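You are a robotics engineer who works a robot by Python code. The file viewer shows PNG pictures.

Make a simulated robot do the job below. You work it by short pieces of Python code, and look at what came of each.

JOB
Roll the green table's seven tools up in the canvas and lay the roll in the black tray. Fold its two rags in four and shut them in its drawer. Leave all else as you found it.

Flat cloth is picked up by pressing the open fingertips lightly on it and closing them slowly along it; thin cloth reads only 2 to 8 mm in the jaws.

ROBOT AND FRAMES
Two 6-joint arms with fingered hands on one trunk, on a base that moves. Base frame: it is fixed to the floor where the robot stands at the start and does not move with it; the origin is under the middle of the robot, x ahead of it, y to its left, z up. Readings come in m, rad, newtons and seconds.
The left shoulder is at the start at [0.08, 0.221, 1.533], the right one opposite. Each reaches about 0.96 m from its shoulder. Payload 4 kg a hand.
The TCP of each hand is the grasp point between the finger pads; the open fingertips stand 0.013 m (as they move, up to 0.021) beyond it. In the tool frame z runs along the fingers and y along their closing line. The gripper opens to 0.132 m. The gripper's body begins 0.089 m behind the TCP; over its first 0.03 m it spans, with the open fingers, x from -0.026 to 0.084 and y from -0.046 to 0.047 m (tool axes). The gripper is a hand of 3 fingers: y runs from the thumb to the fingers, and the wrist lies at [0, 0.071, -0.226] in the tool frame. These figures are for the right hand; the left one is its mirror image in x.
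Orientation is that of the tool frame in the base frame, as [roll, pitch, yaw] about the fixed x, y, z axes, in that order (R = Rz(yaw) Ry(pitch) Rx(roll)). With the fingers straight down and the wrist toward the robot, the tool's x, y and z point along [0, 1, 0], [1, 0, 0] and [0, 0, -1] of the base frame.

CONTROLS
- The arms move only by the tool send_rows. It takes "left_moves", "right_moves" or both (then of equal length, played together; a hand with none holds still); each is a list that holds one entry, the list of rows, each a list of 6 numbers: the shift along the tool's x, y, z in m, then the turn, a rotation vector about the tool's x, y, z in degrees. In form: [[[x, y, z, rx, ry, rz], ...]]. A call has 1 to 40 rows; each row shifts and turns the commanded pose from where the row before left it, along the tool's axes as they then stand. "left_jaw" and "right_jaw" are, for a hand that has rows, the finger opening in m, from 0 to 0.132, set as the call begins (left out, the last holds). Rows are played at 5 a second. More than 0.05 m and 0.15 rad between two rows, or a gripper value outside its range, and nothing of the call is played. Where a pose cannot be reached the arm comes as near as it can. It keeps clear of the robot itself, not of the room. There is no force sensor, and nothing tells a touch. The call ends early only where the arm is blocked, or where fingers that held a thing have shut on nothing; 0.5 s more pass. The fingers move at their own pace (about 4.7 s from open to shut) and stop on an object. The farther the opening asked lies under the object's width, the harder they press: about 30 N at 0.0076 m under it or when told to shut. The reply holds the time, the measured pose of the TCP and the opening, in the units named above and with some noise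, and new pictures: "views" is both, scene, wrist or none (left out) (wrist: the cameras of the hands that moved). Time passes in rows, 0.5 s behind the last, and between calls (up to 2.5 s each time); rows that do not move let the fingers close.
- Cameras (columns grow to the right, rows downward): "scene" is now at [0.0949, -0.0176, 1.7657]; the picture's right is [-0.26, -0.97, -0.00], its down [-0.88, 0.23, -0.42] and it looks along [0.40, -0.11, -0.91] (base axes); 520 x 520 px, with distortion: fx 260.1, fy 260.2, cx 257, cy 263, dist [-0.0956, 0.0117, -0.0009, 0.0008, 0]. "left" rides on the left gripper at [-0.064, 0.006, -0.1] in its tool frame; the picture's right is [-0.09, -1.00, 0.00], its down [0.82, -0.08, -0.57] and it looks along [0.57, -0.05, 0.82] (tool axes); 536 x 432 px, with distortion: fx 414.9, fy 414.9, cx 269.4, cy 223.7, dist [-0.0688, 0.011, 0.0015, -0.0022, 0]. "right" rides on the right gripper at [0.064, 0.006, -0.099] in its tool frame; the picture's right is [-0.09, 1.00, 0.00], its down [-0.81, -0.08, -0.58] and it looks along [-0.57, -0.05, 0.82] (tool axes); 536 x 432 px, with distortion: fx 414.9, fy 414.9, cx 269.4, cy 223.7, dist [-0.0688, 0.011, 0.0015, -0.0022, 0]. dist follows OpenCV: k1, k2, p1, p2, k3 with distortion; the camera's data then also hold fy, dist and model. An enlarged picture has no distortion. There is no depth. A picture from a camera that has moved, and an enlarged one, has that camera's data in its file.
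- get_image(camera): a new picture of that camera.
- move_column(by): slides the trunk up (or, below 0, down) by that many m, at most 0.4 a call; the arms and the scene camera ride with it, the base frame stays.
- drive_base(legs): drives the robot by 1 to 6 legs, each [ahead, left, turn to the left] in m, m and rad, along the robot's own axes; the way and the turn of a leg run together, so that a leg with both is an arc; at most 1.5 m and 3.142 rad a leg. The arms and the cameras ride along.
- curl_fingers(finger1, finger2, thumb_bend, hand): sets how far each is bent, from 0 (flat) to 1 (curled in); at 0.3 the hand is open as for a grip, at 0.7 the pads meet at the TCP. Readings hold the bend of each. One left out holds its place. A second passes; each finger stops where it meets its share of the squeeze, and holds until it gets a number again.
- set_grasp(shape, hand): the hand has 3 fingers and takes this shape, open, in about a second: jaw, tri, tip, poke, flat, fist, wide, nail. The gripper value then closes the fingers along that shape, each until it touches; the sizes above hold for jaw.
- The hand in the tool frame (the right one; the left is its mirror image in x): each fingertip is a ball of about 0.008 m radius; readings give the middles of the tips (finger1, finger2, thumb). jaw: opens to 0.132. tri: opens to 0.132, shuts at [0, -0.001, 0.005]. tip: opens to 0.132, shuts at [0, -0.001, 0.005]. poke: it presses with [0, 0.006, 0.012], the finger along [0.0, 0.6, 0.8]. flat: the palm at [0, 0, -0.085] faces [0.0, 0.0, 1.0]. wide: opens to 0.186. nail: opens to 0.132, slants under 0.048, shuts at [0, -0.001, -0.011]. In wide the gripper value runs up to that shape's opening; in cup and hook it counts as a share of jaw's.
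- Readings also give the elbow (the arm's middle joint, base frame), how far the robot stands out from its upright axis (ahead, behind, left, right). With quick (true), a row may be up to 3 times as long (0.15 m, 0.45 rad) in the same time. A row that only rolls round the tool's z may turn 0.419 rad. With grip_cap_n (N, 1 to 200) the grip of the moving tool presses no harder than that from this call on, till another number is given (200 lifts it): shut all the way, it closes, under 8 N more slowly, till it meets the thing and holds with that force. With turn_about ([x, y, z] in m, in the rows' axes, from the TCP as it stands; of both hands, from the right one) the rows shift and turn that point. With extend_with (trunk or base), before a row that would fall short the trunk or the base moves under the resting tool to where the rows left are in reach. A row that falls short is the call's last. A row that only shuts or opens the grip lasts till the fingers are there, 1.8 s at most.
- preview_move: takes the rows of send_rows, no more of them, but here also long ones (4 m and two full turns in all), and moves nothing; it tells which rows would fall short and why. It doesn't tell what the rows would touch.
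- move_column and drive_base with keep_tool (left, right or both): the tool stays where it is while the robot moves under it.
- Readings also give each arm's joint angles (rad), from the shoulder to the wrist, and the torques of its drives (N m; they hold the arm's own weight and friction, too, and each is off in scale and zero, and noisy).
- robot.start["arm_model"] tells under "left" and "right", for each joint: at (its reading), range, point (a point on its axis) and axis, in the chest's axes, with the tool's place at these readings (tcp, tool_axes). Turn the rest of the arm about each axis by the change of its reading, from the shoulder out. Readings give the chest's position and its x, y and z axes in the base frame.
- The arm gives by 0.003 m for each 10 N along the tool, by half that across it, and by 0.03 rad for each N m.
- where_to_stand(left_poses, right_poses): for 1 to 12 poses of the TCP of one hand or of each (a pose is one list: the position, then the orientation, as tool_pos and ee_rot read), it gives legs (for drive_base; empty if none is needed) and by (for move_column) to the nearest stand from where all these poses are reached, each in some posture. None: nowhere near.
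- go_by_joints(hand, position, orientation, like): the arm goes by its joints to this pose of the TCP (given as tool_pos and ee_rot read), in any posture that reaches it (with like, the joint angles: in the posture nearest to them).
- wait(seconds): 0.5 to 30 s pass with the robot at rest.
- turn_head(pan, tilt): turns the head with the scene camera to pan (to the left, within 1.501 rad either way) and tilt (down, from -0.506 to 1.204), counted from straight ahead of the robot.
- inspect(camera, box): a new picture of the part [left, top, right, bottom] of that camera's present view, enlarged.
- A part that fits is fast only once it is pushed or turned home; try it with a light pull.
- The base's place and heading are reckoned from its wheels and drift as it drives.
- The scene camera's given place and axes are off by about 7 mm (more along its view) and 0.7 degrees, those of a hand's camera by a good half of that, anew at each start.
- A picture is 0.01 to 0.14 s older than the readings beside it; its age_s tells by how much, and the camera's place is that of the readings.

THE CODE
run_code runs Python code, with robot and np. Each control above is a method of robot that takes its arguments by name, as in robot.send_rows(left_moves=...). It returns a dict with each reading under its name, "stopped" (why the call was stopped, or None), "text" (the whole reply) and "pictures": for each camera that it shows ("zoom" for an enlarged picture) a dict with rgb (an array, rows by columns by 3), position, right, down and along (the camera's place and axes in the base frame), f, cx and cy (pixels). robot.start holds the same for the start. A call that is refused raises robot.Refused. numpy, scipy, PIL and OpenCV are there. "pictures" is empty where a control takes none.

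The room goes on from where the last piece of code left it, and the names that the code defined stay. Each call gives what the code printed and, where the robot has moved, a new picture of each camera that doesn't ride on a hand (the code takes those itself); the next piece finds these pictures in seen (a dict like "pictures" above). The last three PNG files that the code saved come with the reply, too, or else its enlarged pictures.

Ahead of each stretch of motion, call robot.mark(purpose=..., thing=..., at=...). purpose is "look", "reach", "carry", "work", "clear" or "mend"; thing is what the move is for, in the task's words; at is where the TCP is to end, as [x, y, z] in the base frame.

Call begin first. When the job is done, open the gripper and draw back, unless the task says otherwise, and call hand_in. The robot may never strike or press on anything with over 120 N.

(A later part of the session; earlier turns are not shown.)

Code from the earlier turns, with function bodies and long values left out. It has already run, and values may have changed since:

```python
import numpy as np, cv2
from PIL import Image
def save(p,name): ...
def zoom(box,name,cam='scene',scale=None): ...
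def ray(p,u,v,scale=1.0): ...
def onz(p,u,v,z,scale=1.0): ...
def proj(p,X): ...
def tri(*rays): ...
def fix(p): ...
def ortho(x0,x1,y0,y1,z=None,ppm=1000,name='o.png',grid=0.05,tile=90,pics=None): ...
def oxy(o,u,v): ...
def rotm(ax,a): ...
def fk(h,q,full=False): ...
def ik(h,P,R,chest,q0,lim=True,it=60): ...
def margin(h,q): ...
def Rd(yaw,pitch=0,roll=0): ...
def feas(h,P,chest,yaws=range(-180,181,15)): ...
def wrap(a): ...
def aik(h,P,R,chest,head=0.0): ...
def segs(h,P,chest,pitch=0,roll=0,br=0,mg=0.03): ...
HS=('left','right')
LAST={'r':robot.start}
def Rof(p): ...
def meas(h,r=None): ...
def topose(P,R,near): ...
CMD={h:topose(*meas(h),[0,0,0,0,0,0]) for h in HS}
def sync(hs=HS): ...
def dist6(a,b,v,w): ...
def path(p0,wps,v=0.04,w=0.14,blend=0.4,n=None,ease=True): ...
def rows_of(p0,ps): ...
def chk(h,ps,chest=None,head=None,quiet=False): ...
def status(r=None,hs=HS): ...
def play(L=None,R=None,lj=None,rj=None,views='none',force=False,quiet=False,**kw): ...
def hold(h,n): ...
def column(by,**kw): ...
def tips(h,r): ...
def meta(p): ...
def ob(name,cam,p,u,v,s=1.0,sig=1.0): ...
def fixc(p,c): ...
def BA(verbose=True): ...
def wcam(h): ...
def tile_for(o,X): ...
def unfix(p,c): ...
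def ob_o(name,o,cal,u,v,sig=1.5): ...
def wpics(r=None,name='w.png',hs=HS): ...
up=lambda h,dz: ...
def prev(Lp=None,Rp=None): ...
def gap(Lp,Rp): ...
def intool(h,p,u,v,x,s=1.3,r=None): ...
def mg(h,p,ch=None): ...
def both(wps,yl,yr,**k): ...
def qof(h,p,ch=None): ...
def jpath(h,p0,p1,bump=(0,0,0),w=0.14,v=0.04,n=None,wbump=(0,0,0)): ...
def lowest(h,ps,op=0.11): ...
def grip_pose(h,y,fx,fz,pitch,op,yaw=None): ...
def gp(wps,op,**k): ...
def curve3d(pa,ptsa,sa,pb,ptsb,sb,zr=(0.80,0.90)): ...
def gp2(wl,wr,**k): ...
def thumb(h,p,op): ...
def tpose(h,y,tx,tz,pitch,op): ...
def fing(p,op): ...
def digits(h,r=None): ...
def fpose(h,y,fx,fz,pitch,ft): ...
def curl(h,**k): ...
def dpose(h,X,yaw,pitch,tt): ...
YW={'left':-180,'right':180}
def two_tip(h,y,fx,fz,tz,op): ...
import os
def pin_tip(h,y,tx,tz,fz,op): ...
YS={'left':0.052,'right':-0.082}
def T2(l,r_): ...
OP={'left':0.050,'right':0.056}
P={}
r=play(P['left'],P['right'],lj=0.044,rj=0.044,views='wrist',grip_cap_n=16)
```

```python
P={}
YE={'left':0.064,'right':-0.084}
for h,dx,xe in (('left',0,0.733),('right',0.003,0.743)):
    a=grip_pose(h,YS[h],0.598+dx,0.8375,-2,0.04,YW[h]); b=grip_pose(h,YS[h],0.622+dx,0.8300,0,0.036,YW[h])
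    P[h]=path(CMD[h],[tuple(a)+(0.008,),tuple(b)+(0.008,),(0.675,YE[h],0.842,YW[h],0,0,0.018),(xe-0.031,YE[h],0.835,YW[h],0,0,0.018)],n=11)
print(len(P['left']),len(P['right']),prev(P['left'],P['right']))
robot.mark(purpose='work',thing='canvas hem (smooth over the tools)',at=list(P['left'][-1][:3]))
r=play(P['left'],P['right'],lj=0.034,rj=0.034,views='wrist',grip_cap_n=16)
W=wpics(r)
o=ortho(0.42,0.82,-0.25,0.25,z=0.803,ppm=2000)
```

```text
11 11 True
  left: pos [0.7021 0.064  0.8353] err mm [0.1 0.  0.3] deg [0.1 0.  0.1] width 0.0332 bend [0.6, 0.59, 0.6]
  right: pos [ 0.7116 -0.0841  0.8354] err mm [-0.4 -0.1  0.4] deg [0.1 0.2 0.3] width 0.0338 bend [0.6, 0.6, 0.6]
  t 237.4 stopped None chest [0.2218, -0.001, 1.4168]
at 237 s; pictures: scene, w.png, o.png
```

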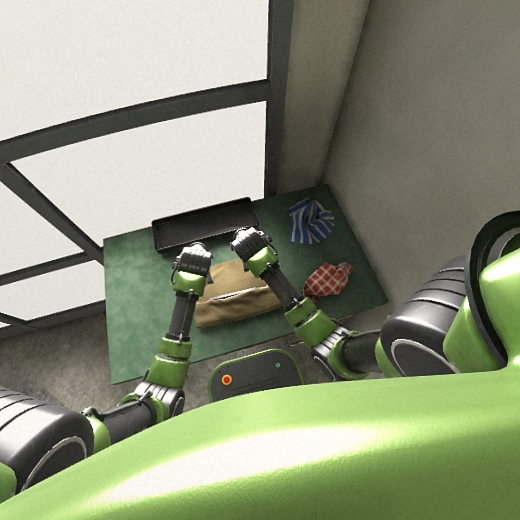

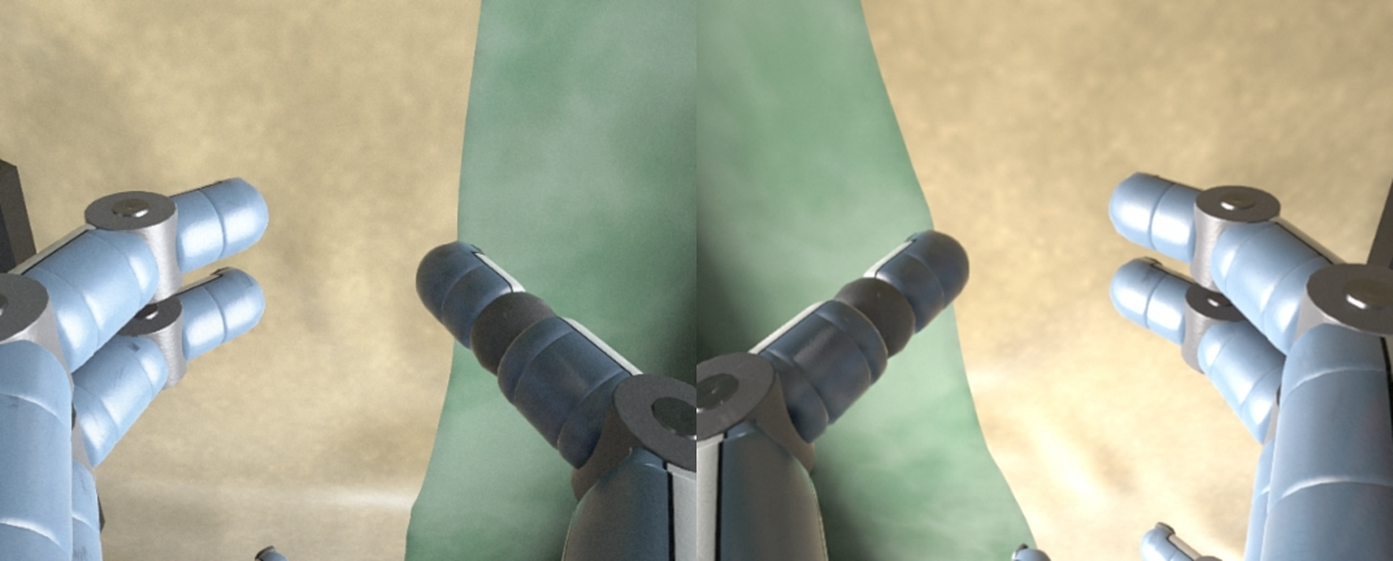

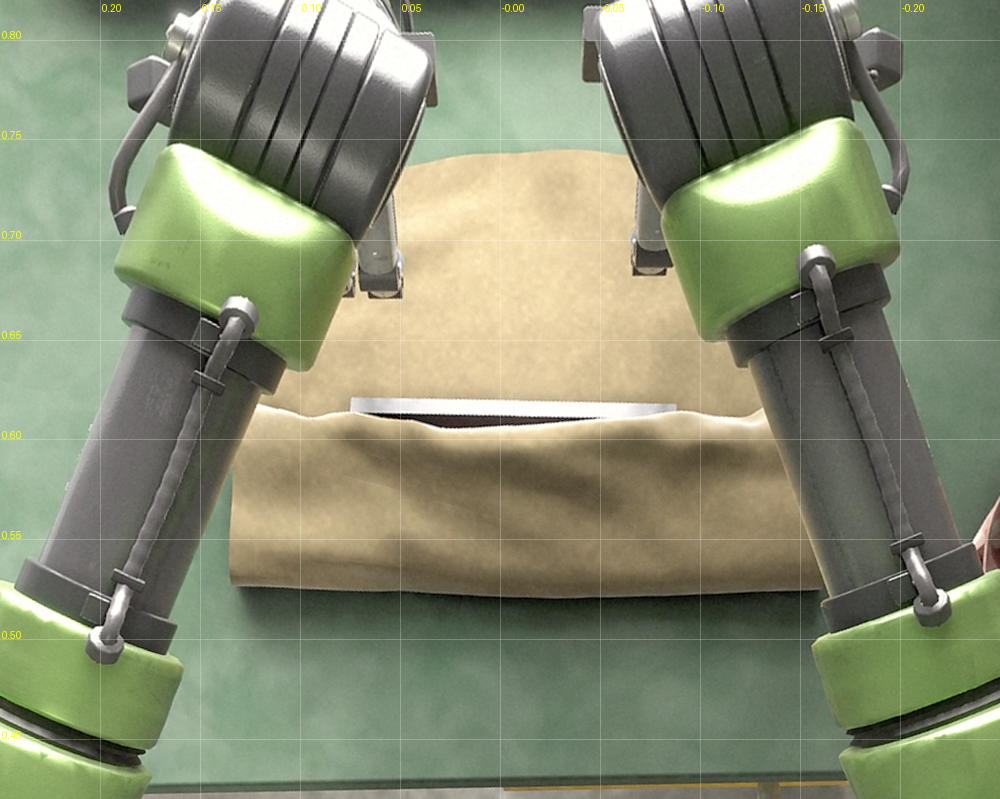

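```python
YS={'left':0.055,'right':-0.076}
P={}
for h in HS:
    g=two_tip(h,YS[h],0.5095,0.8125,0.8138,0.107); print(g)
    P[h]=path(CMD[h],[(0.68,YS[h]*0.3+CMD[h][1]*0.7,0.875,YW[h],0,0,0.02),(g[0]+0.012,YS[h],0.882,YW[h],0,0,0.018),tuple(g+[0,0,0.03,0,0,0])+(0.012,)],n=13)
print(len(P['left']),len(P['right']),prev(P['left'],P['right']))
robot.mark(purpose='reach',thing='tools in the canvas',at=list(g[:3]*[1,0,1]+[0,YS['left'],0]))
r=play(P['left'],P['right'],lj=0.107,rj=0.107,views='wrist',grip_cap_n=16)
for h in HS: print(h,np.round(tips(h,r),4).tolist())
W=wpics(r)
o=ortho(0.42,0.82,-0.25,0.25,z=0.803,ppm=2000)
```

```text
[   0.571     0.055     0.8177 -180.        0.231     0.    ]
[  0.571   -0.076    0.8177 180.       0.231    0.    ]
13 13 True
  left: pos [0.5711 0.0547 0.8476] err mm [ 0.1 -0.3 -0.1] deg [0.1 0.1 0.1] width 0.1063 bend [0.38, 0.38, 0.38]
  right: pos [ 0.5702 -0.0761  0.8475] err mm [-0.8 -0.1 -0.2] deg [-0.1 -0.1  0.3] width 0.107 bend [0.38, 0.38, 0.37]
  t 240.5 stopped None chest [0.2207, -0.0011, 1.4168]
left [[0.51, 0.0668, 0.8427], [0.5101, 0.0422, 0.8434], [0.6345, 0.0544, 0.8437]]
right [[0.5092, -0.0886, 0.8419], [0.5082, -0.0644, 0.8421], [0.6324, -0.0756, 0.8443]]
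at 241 s; pictures: scene, w.png, o.png
```

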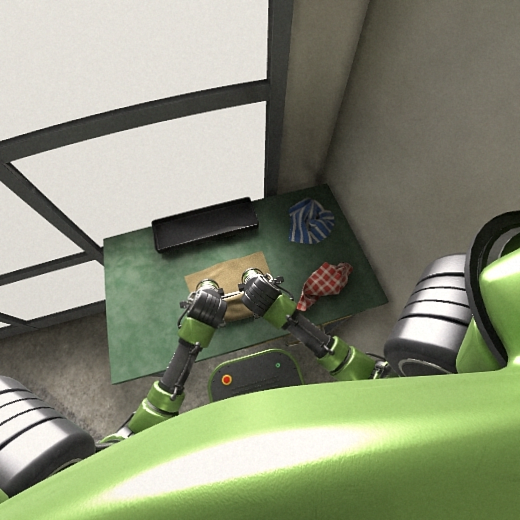

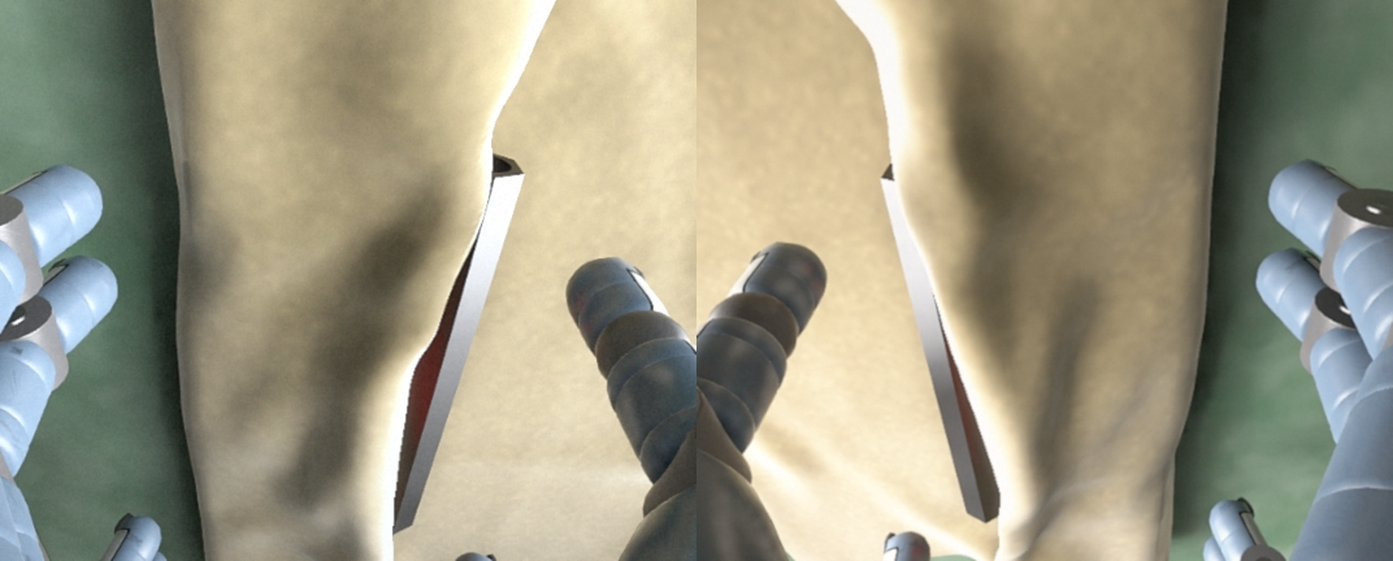

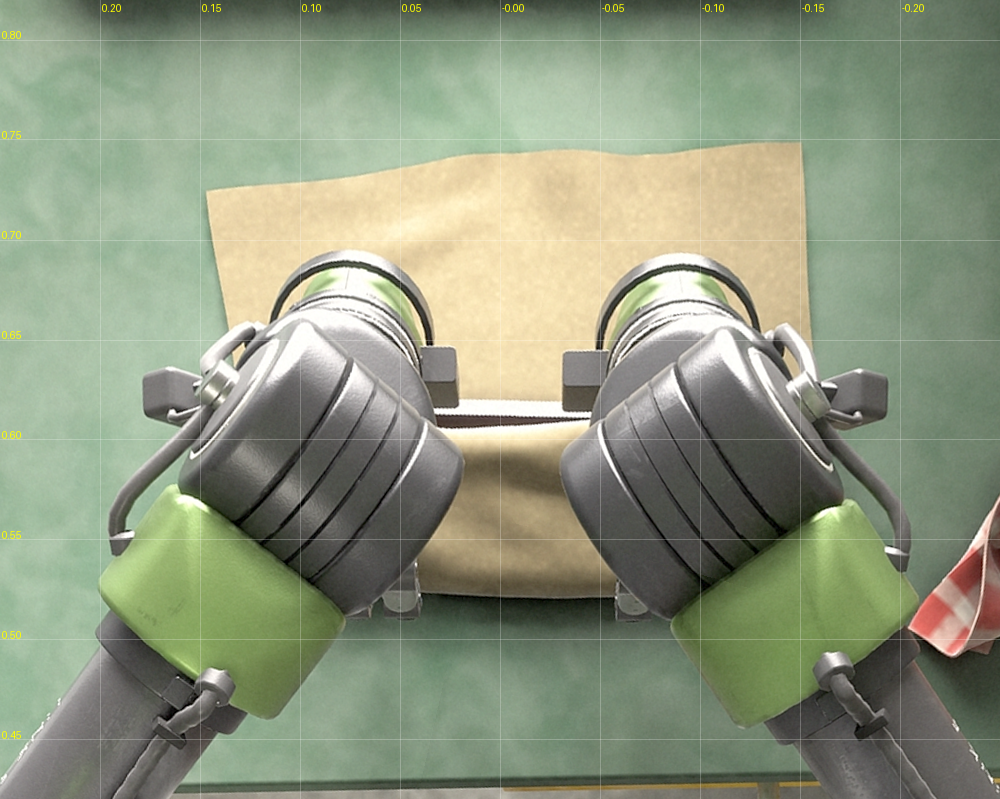

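```python
P={h:path(CMD[h],[tuple(two_tip(h,YS[h],0.5095,0.8120,0.8135,0.107))+(0.012,)]) for h in HS}
r=play(P['left'],P['right'],quiet=True)
n=11; ops=np.linspace(0.107,0.05,n+1)[1:]; fx=np.interp(np.arange(1,n+1),[0,3,11],[0.5095,0.518,0.522])
P={h:[two_tip(h,YS[h],f,0.8115,0.8135,op) for f,op in zip(fx,ops)] for h in HS}
robot.mark(purpose='work',thing='tools in the canvas (squeeze into a pile)',at=list(P['left'][-1][:3]))
r=play(P['left'],P['right'],lj=0.046,rj=0.046,views='wrist',grip_cap_n=20)
for h in HS: print(h,np.round(tips(h,r),4).tolist())
W=wpics(r)
o=ortho(0.42,0.82,-0.25,0.25,z=0.803,ppm=2000)
```

```text
left: pos [0.5553 0.0549 0.8178] err mm [ 0.4 -0.1  0.7] deg [ 0.  -0.1  0.1] width 0.0667 bend [0.55, 0.54, 0.45]
  right: pos [ 0.5549 -0.0758  0.8176] err mm [-0.   0.2  0.5] deg [ 0.2 -0.1  0.2] width 0.0756 bend [0.48, 0.48, 0.47]
  t 244.7 stopped None chest [0.2207, -0.0011, 1.4168]
left [[0.5213, 0.067, 0.8124], [0.5217, 0.0425, 0.8122], [0.6071, 0.0546, 0.8146]]
right [[0.5114, -0.0878, 0.8124], [0.5096, -0.0644, 0.8121], [0.6038, -0.0756, 0.8154]]
at 245 s; pictures: scene, w.png, o.png
```

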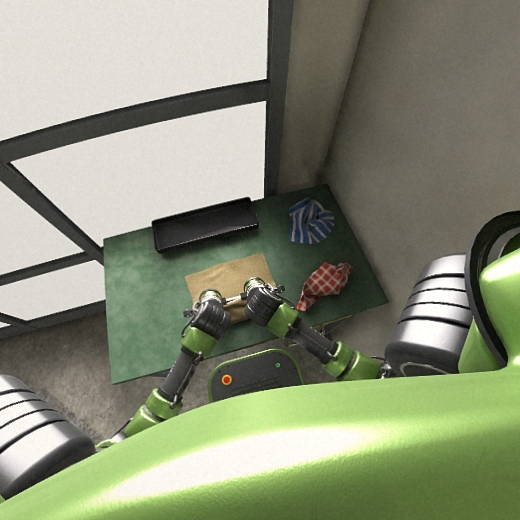

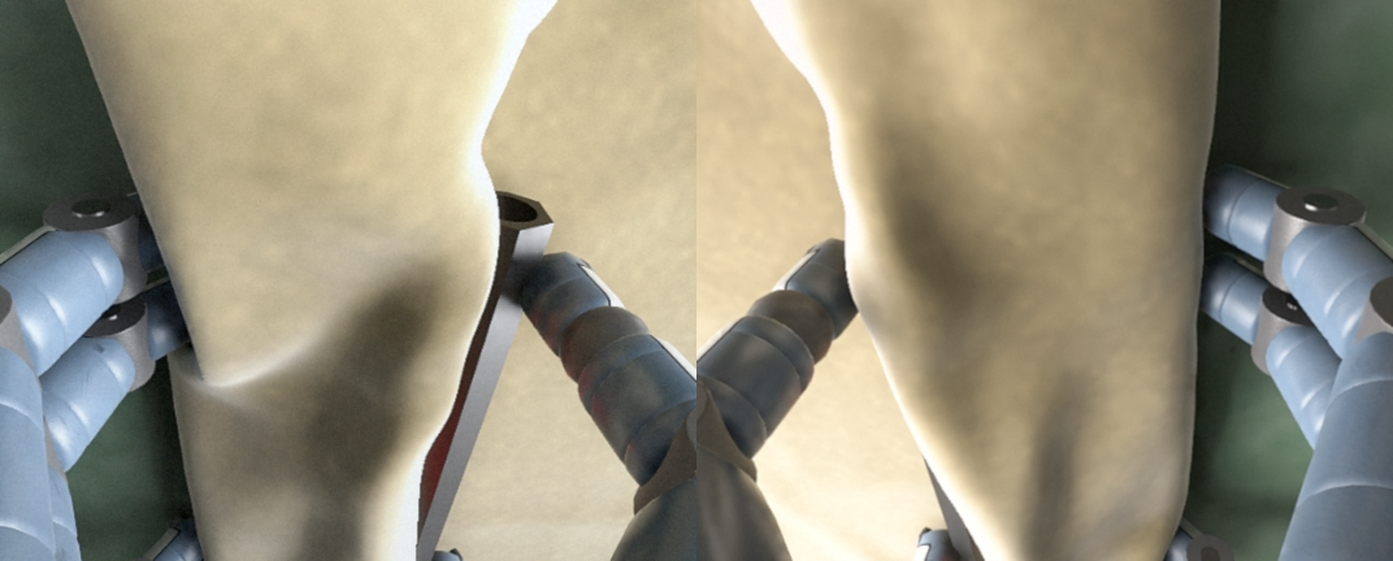

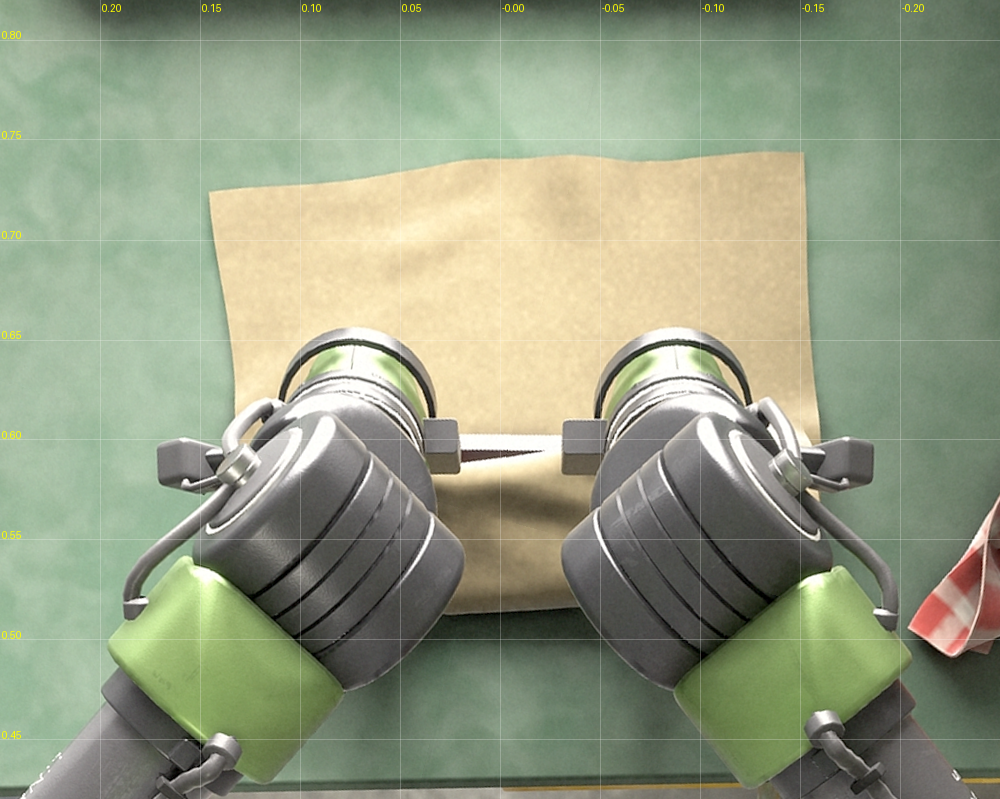

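```python
zl=robot.inspect(camera='left',box=[260,100,480,432])['pictures']['zoom']['rgb']
zr=robot.inspect(camera='right',box=[60,100,280,432])['pictures']['zoom']['rgb']
im=np.hstack([zl,zr]); im=(255*(im/255.)**2.0).astype(np.uint8); Image.fromarray(im).resize((int(im.shape[1]*2),int(im.shape[0]*2)),Image.LANCZOS).save('z1.png')
z2=zoom([220,280,260,325],'z2.png',scale=1.8)
```

```text
at 249 s; pictures: z2.png
```

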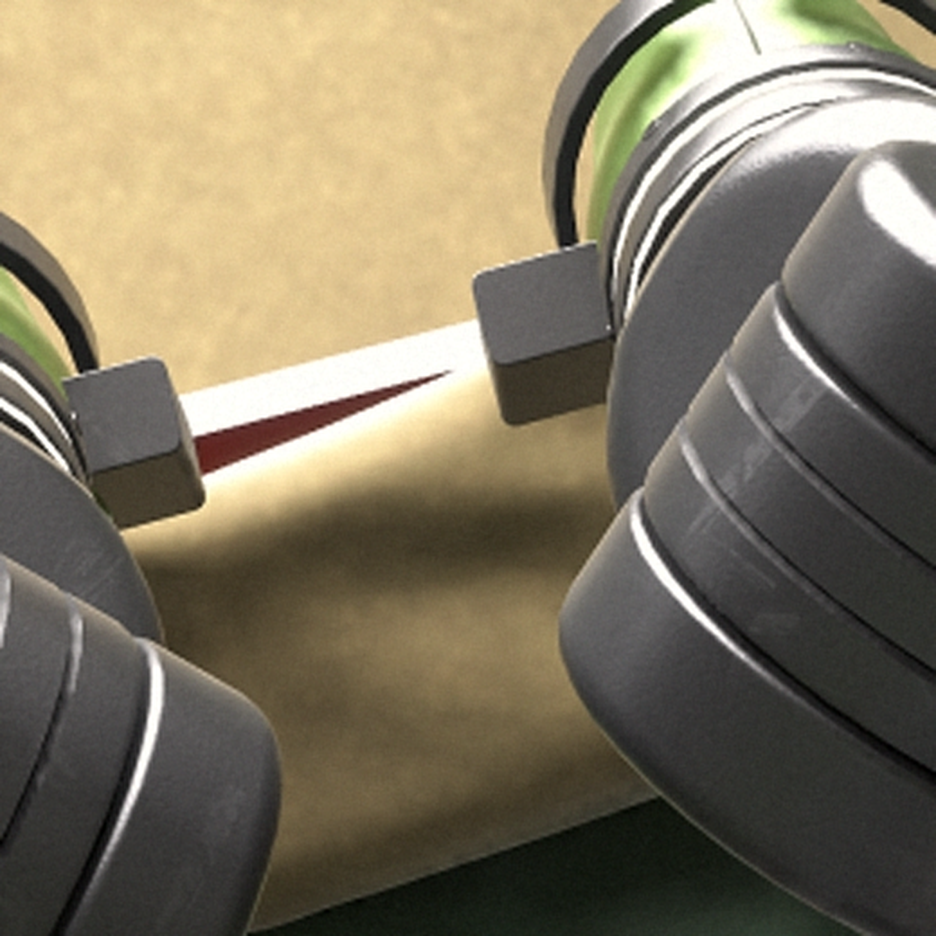

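```python
zl=robot.inspect(camera='left',box=[260,100,480,432])['pictures']['zoom']['rgb']
zr=robot.inspect(camera='right',box=[60,100,280,432])['pictures']['zoom']['rgb']
im=np.hstack([zl,zr]); im=(255*(im/255.)**2.0).astype(np.uint8); Image.fromarray(im).resize((int(im.shape[1]*2),int(im.shape[0]*2)),Image.LANCZOS).save('b.png')
print(os.getcwd())
```

```text
/workdir/runs/start0
at 251 s; pictures: none, as the robot has not moved
```

View /workdir/runs/start0/b.png

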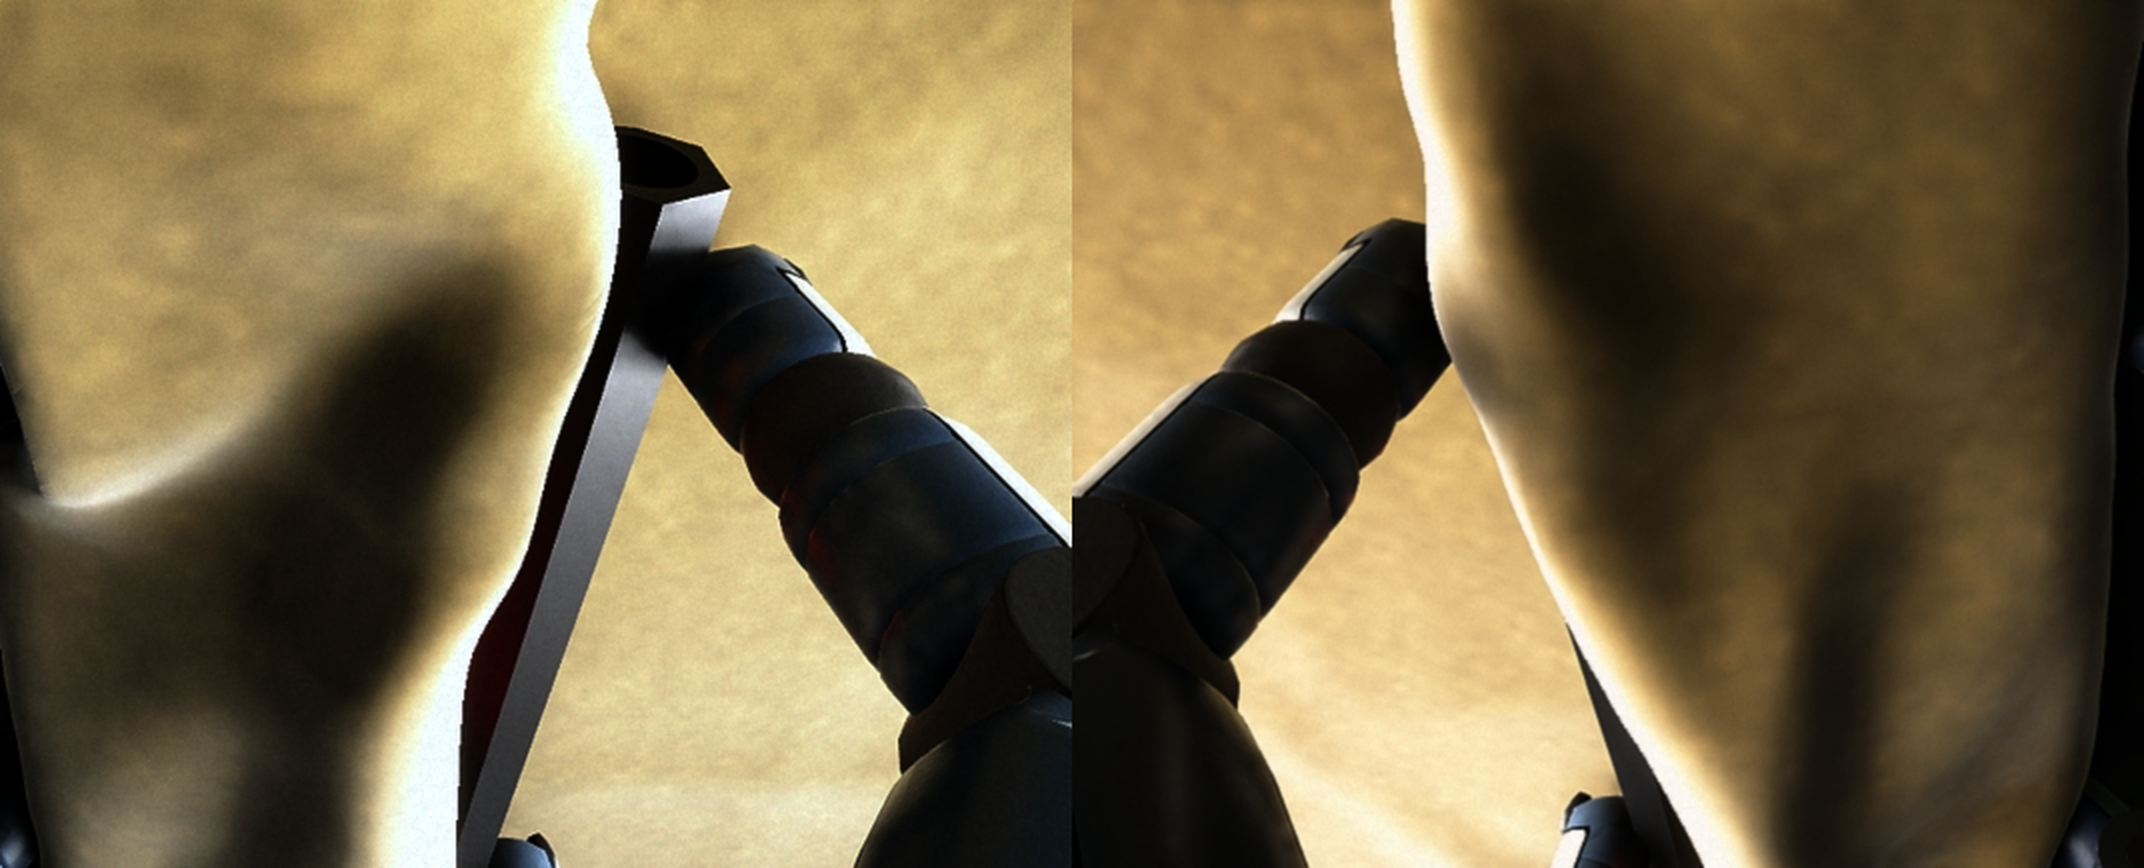

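```python
P={}
for h in HS:
    tt=digits(h)[1]; X=CMD[h][:3]+Rof(CMD[h])@tt; print(h,X,tt)
    P[h]=[dpose(h,X+[0,0,0.0003*k],YW[h],p,tt) for k,p in enumerate([-2,-5,-8,-11,-14,-17,-19,-19,-19])]
print(prev(P['left'],P['right']))
robot.mark(purpose='work',thing='canvas roll (roll the rear tools up)',at=list(P['left'][-1][:3]))
r=play(P['left'],P['right'],views='wrist')
for h in HS: print(h,np.round(tips(h,r),4).tolist())
W=wpics(r)
o=ortho(0.42,0.82,-0.25,0.25,z=0.803,ppm=2000)
```

```text
left [0.6067 0.055  0.8138] [ 0.     -0.0517  0.0042]
right [ 0.6038 -0.076   0.8148] [ 0.     -0.0488  0.0032]
True
  left: pos [0.5595 0.0551 0.8363] err mm [ 0.3  0.1 -0.7] deg [ 0.1 -0.1  0. ] width 0.0437 bend [0.59, 0.58, 0.56]
  right: pos [ 0.5585 -0.076   0.8352] err mm [-0.2  0.  -0.9] deg [-0.  -0.1 -0.1] width 0.0487 bend [0.57, 0.56, 0.55]
  t 255.4 stopped None chest [0.2214, -0.0011, 1.4167]
left [[0.5326, 0.0668, 0.8403], [0.5325, 0.0431, 0.8394], [0.5891, 0.0551, 0.8213]]
right [[0.5283, -0.0881, 0.8415], [0.528, -0.0642, 0.8405], [0.5879, -0.0759, 0.8223]]
at 256 s; pictures: scene, w.png, o.png
```

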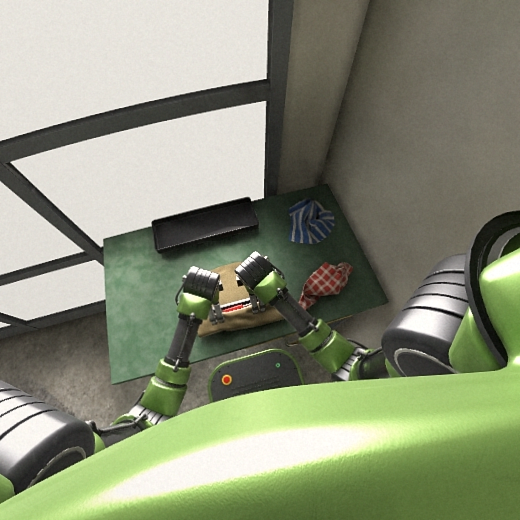

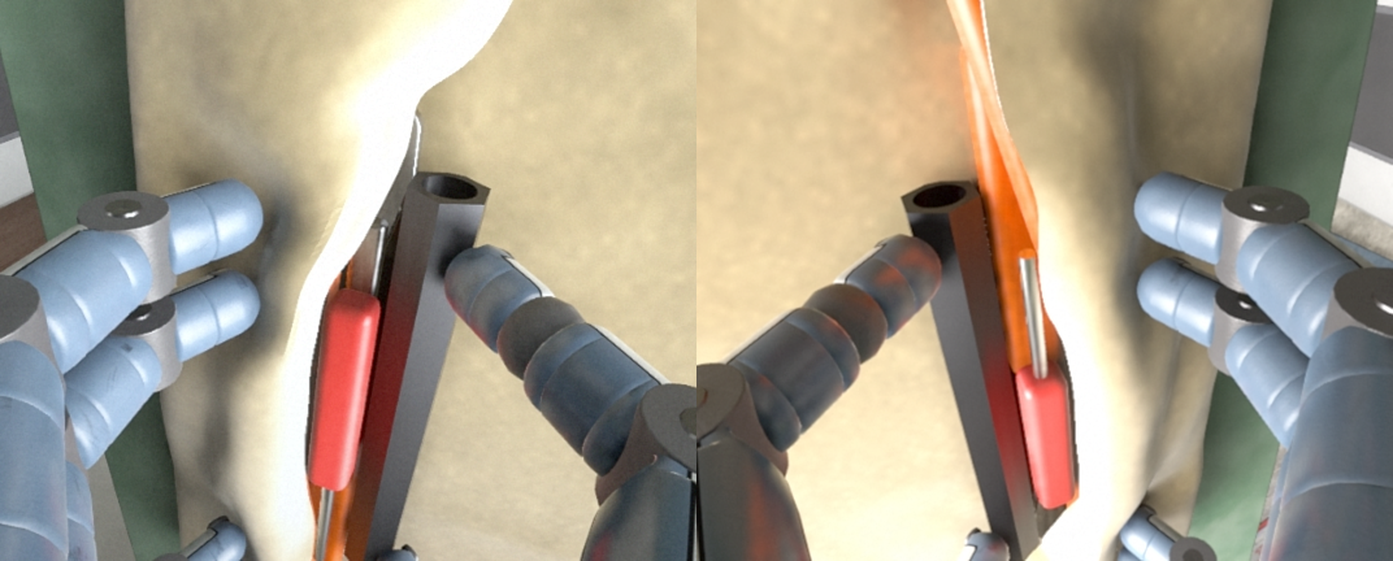

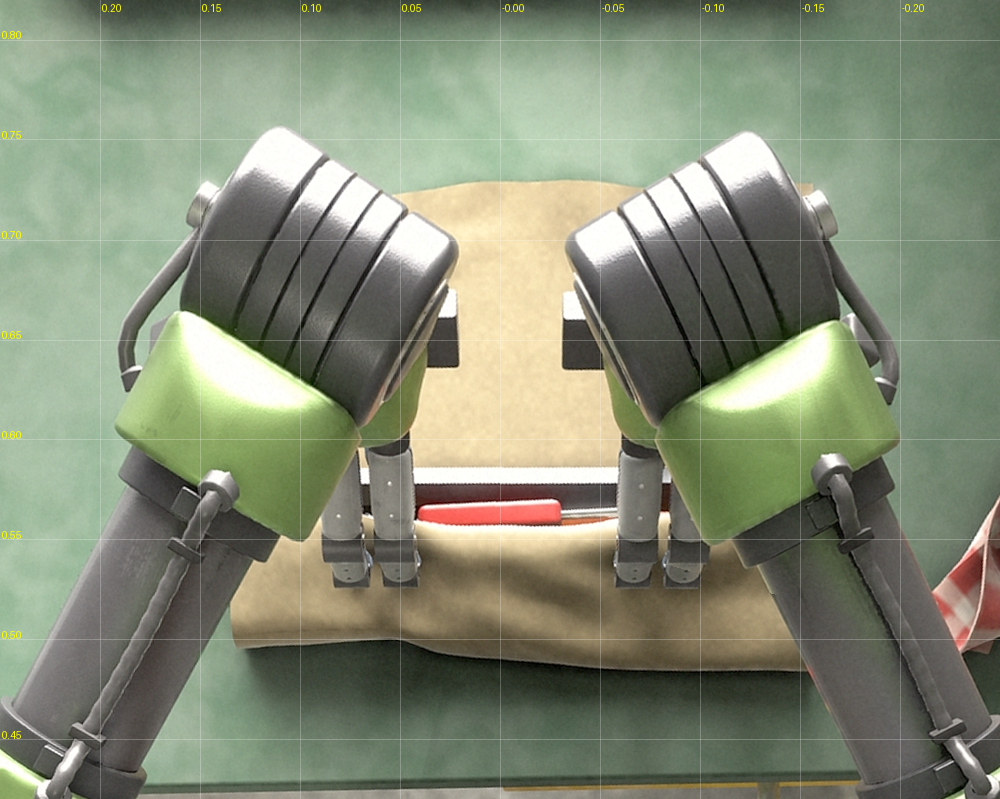

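```python
P={}
for h in HS:
    F=tips(h,LAST['r'])[:2].mean(0); print(F)
    seq=[(-13,0.044),(-7,0.040),(-3,0.035),(0,0.030),(0,0.024),(0,0.019),(0,0.013),(0,0.008),(0,0.002),(0,0.0)]
    P[h]=[grip_pose(h,YS[h],F[0]+0.0006*k,0.8395,p,op,YW[h]) for k,(p,op) in enumerate(seq)]
print(prev(P['left'],P['right']))
robot.mark(purpose='mend',thing='canvas hem (pinch)',at=list(P['left'][-1][:3]))
r=play(P['left'],P['right'],lj=0.0,rj=0.0,views='wrist',grip_cap_n=10)
for h in HS: print(h,np.round(tips(h,r),4).tolist())
W=wpics(r)
```

```text
[0.5326 0.0549 0.8399]
[ 0.5281 -0.0762  0.841 ]
True
  left: pos [0.5456 0.0546 0.8441] err mm [-0.4 -0.4 -0.4] deg [-0.2  0.   0.1] width 0.0 bend [0.7, 0.69, 0.7]
  right: pos [ 0.5405 -0.076   0.8448] err mm [-1.   0.   0.3] deg [-0.  -0.2 -0.1] width 0.0 bend [0.7, 0.7, 0.7]
  t 258.6 stopped None chest [0.2201, -0.001, 1.4168]
left [[0.5388, 0.0663, 0.8377], [0.5375, 0.0432, 0.8378], [0.5519, 0.0544, 0.838]]
right [[0.5346, -0.0874, 0.8382], [0.5339, -0.0636, 0.8388], [0.5478, -0.0763, 0.8396]]
at 259 s; pictures: scene, w.png
```

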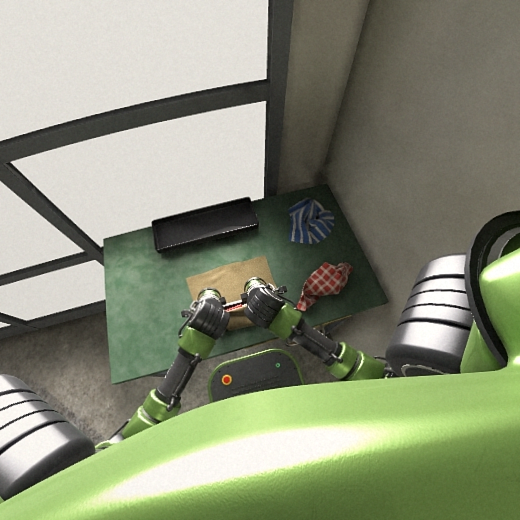

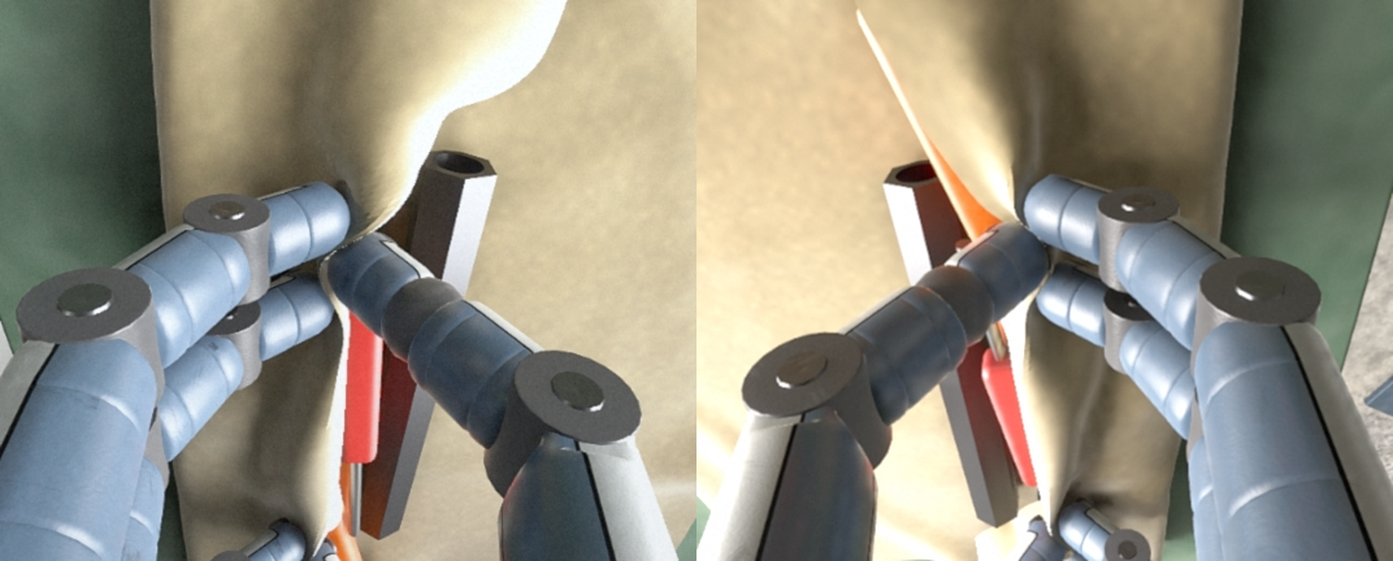

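```python
P={h:path(CMD[h],[(0.522,YS[h],0.864,YW[h],0,0,0.012),(0.485,YS[h],0.866,YW[h],2,0,0.014),(0.468,YS[h],0.858,YW[h],4,0,0.014)],n=8) for h in HS}
print(prev(P['left'],P['right']))
robot.mark(purpose='mend',thing='canvas hem (open it)',at=list(P['left'][-1][:3]))
r=play(P['left'],P['right'],lj=0.0,rj=0.0,views='wrist',grip_cap_n=14)
W=wpics(r)
o=ortho(0.44,0.66,-0.18,0.16,z=0.815,ppm=4000,grid=0.02)
```

```text
True
  left: pos [0.4682 0.0544 0.8582] err mm [ 0.2 -0.6  0.2] deg [-0.   0.1  0.2] width 0.0 bend [0.71, 0.7, 0.7]
  right: pos [ 0.4675 -0.0758  0.8576] err mm [-0.5  0.2 -0.4] deg [ 0.2  0.  -0.2] width 0.0 bend [0.71, 0.71, 0.7]
  t 263.2 stopped None chest [0.2201, -0.0011, 1.4168]
at 264 s; pictures: scene, w.png, o.png
```

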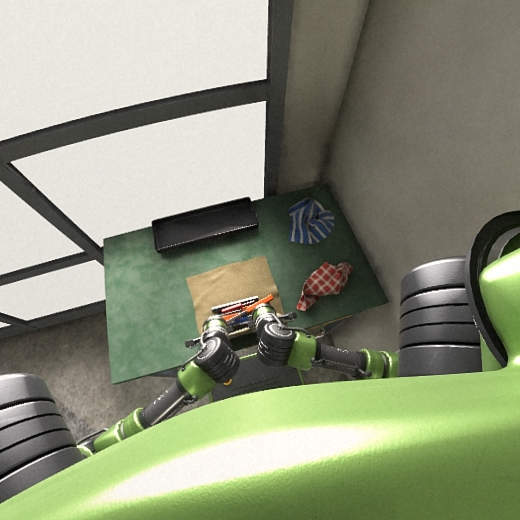

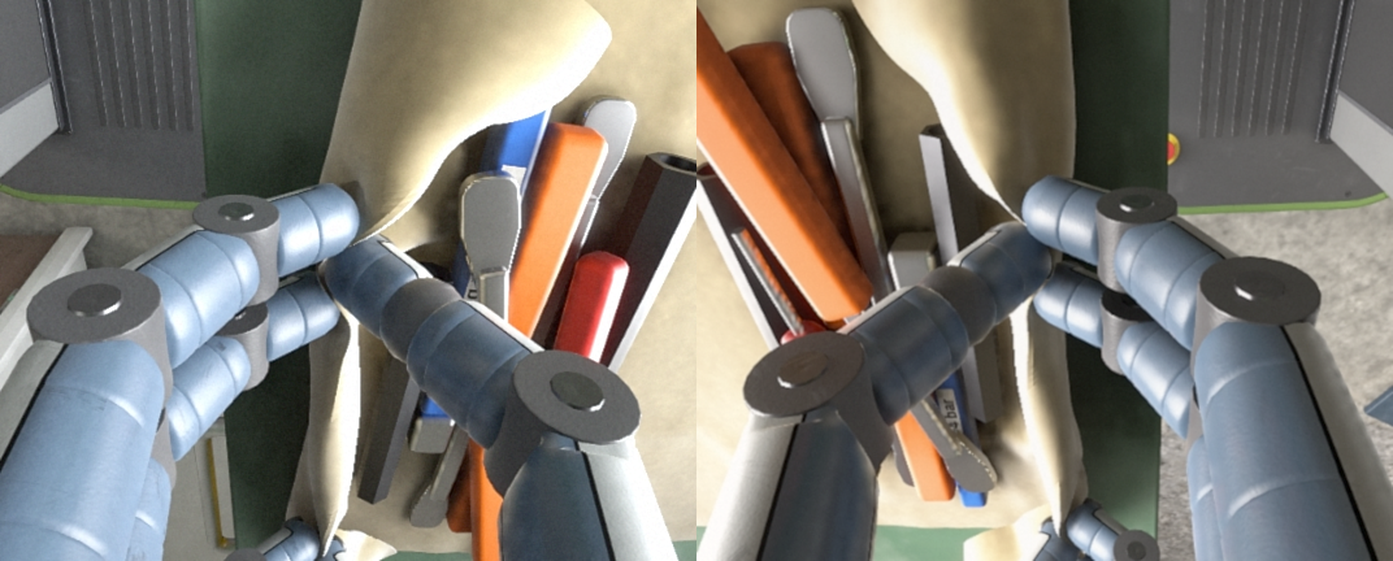

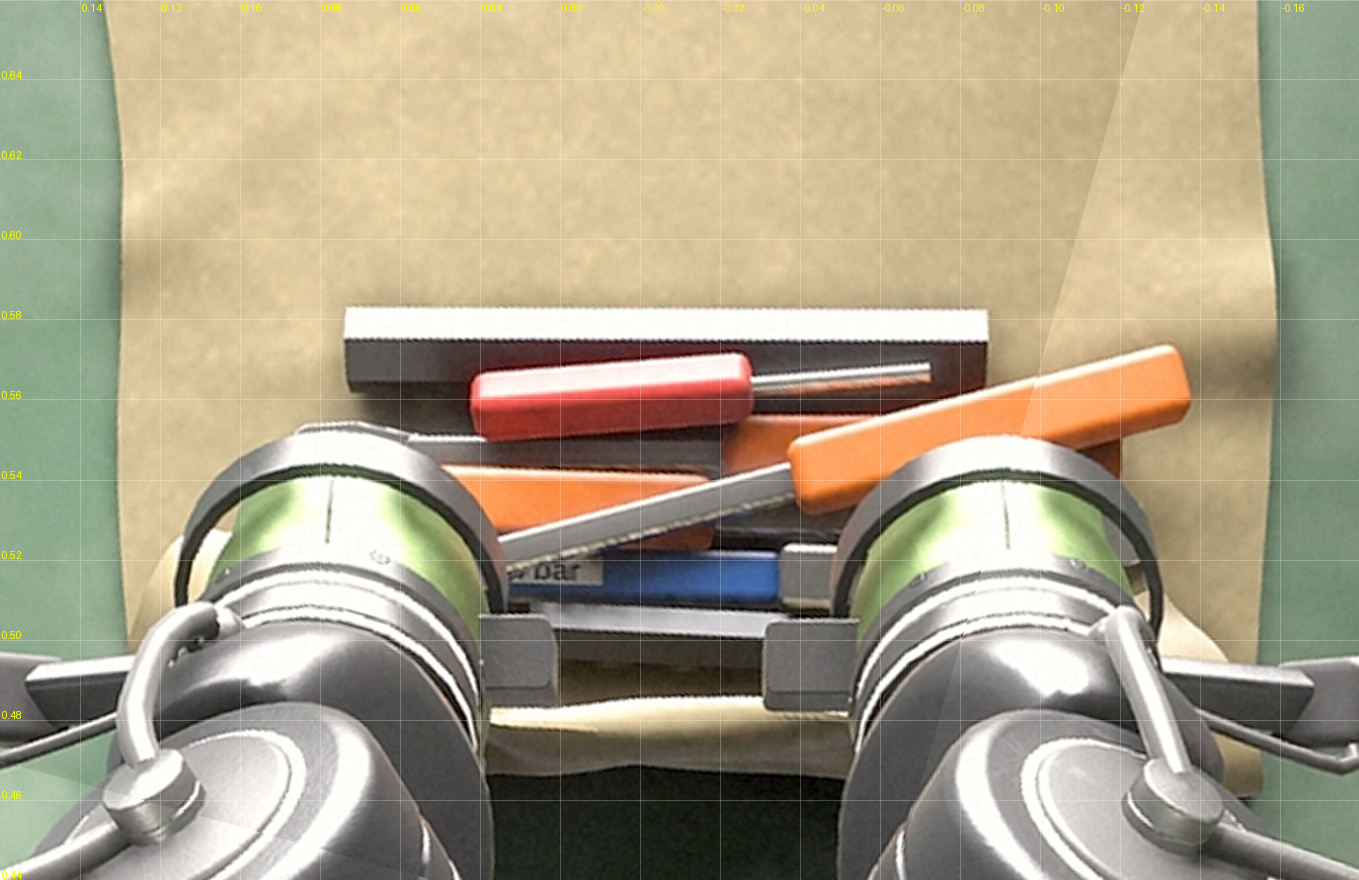

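```python
P={h:path(CMD[h],[(0.456,YS[h],0.876,YW[h],2,0,0.005)]) for h in HS}
print(prev(P['left'],P['right']))
robot.mark(purpose='work',thing='canvas hem (roll the rear tool up)',at=list(P['left'][-1][:3]))
r=play(P['left'],P['right'],views='wrist')
W=wpics(r)
o=ortho(0.44,0.66,-0.18,0.16,z=0.815,ppm=4000,grid=0.02)
```

```text
True
  left: pos [0.4562 0.0546 0.8757] err mm [ 0.2 -0.4 -0.3] deg [ 0.  -0.1  0.1] width 0.0 bend [0.71, 0.7, 0.7]
  right: pos [ 0.4551 -0.0758  0.8749] err mm [-0.9  0.2 -1.1] deg [ 0.1 -0.3 -0.1] width 0.0 bend [0.71, 0.71, 0.7]
  t 268.5 stopped None chest [0.2203, -0.0011, 1.4167]
at 269 s; pictures: scene, w.png, o.png
```

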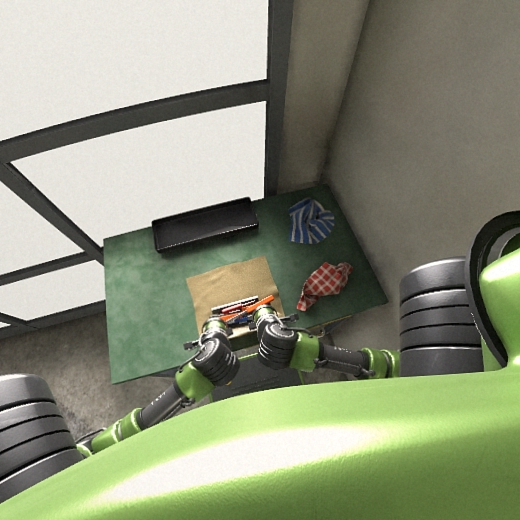

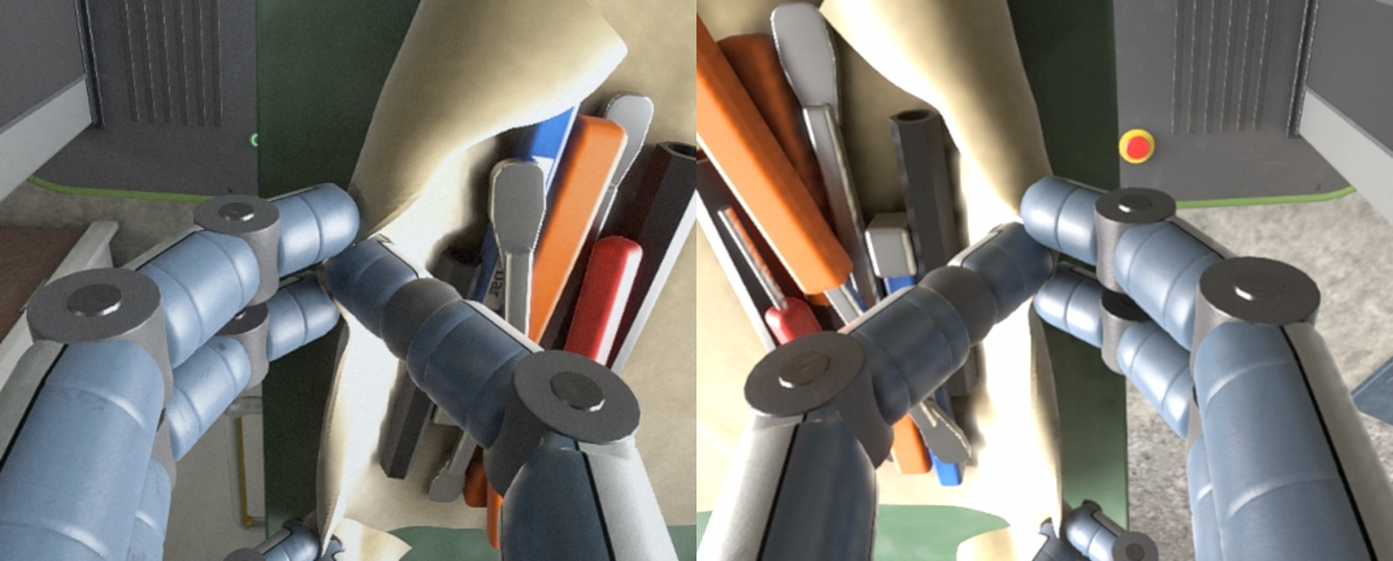

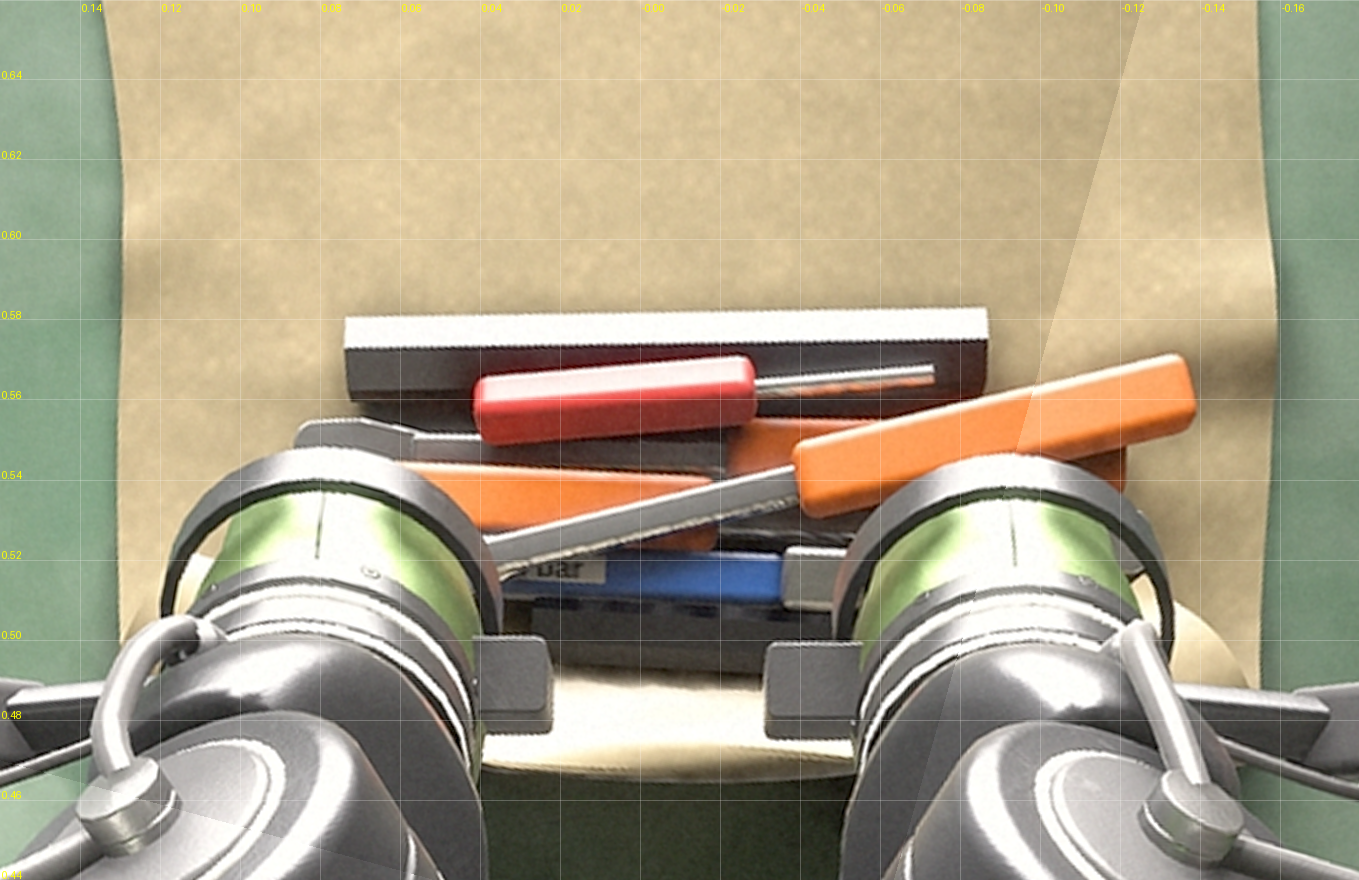

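```python
P={h:path(CMD[h],[(0.455,YS[h],0.890,YW[h],0,0,0.004)]) for h in HS}
print(prev(P['left'],P['right']))
r=play(P['left'],P['right'],views='wrist')
W=wpics(r)
o=ortho(0.44,0.66,-0.18,0.16,z=0.815,ppm=4000,grid=0.02)
```

```text
True
  left: pos [0.4547 0.0542 0.8891] err mm [-0.3 -0.8 -0.9] deg [ 0.  -0.2  0.1] width 0.0 bend [0.71, 0.7, 0.7]
  right: pos [ 0.4542 -0.0762  0.8885] err mm [-0.8 -0.2 -1.5] deg [-0.  -0.3 -0.1] width 0.0 bend [0.71, 0.71, 0.7]
  t 271.1 stopped None chest [0.2204, -0.0011, 1.4167]
at 272 s; pictures: scene, w.png, o.png
```

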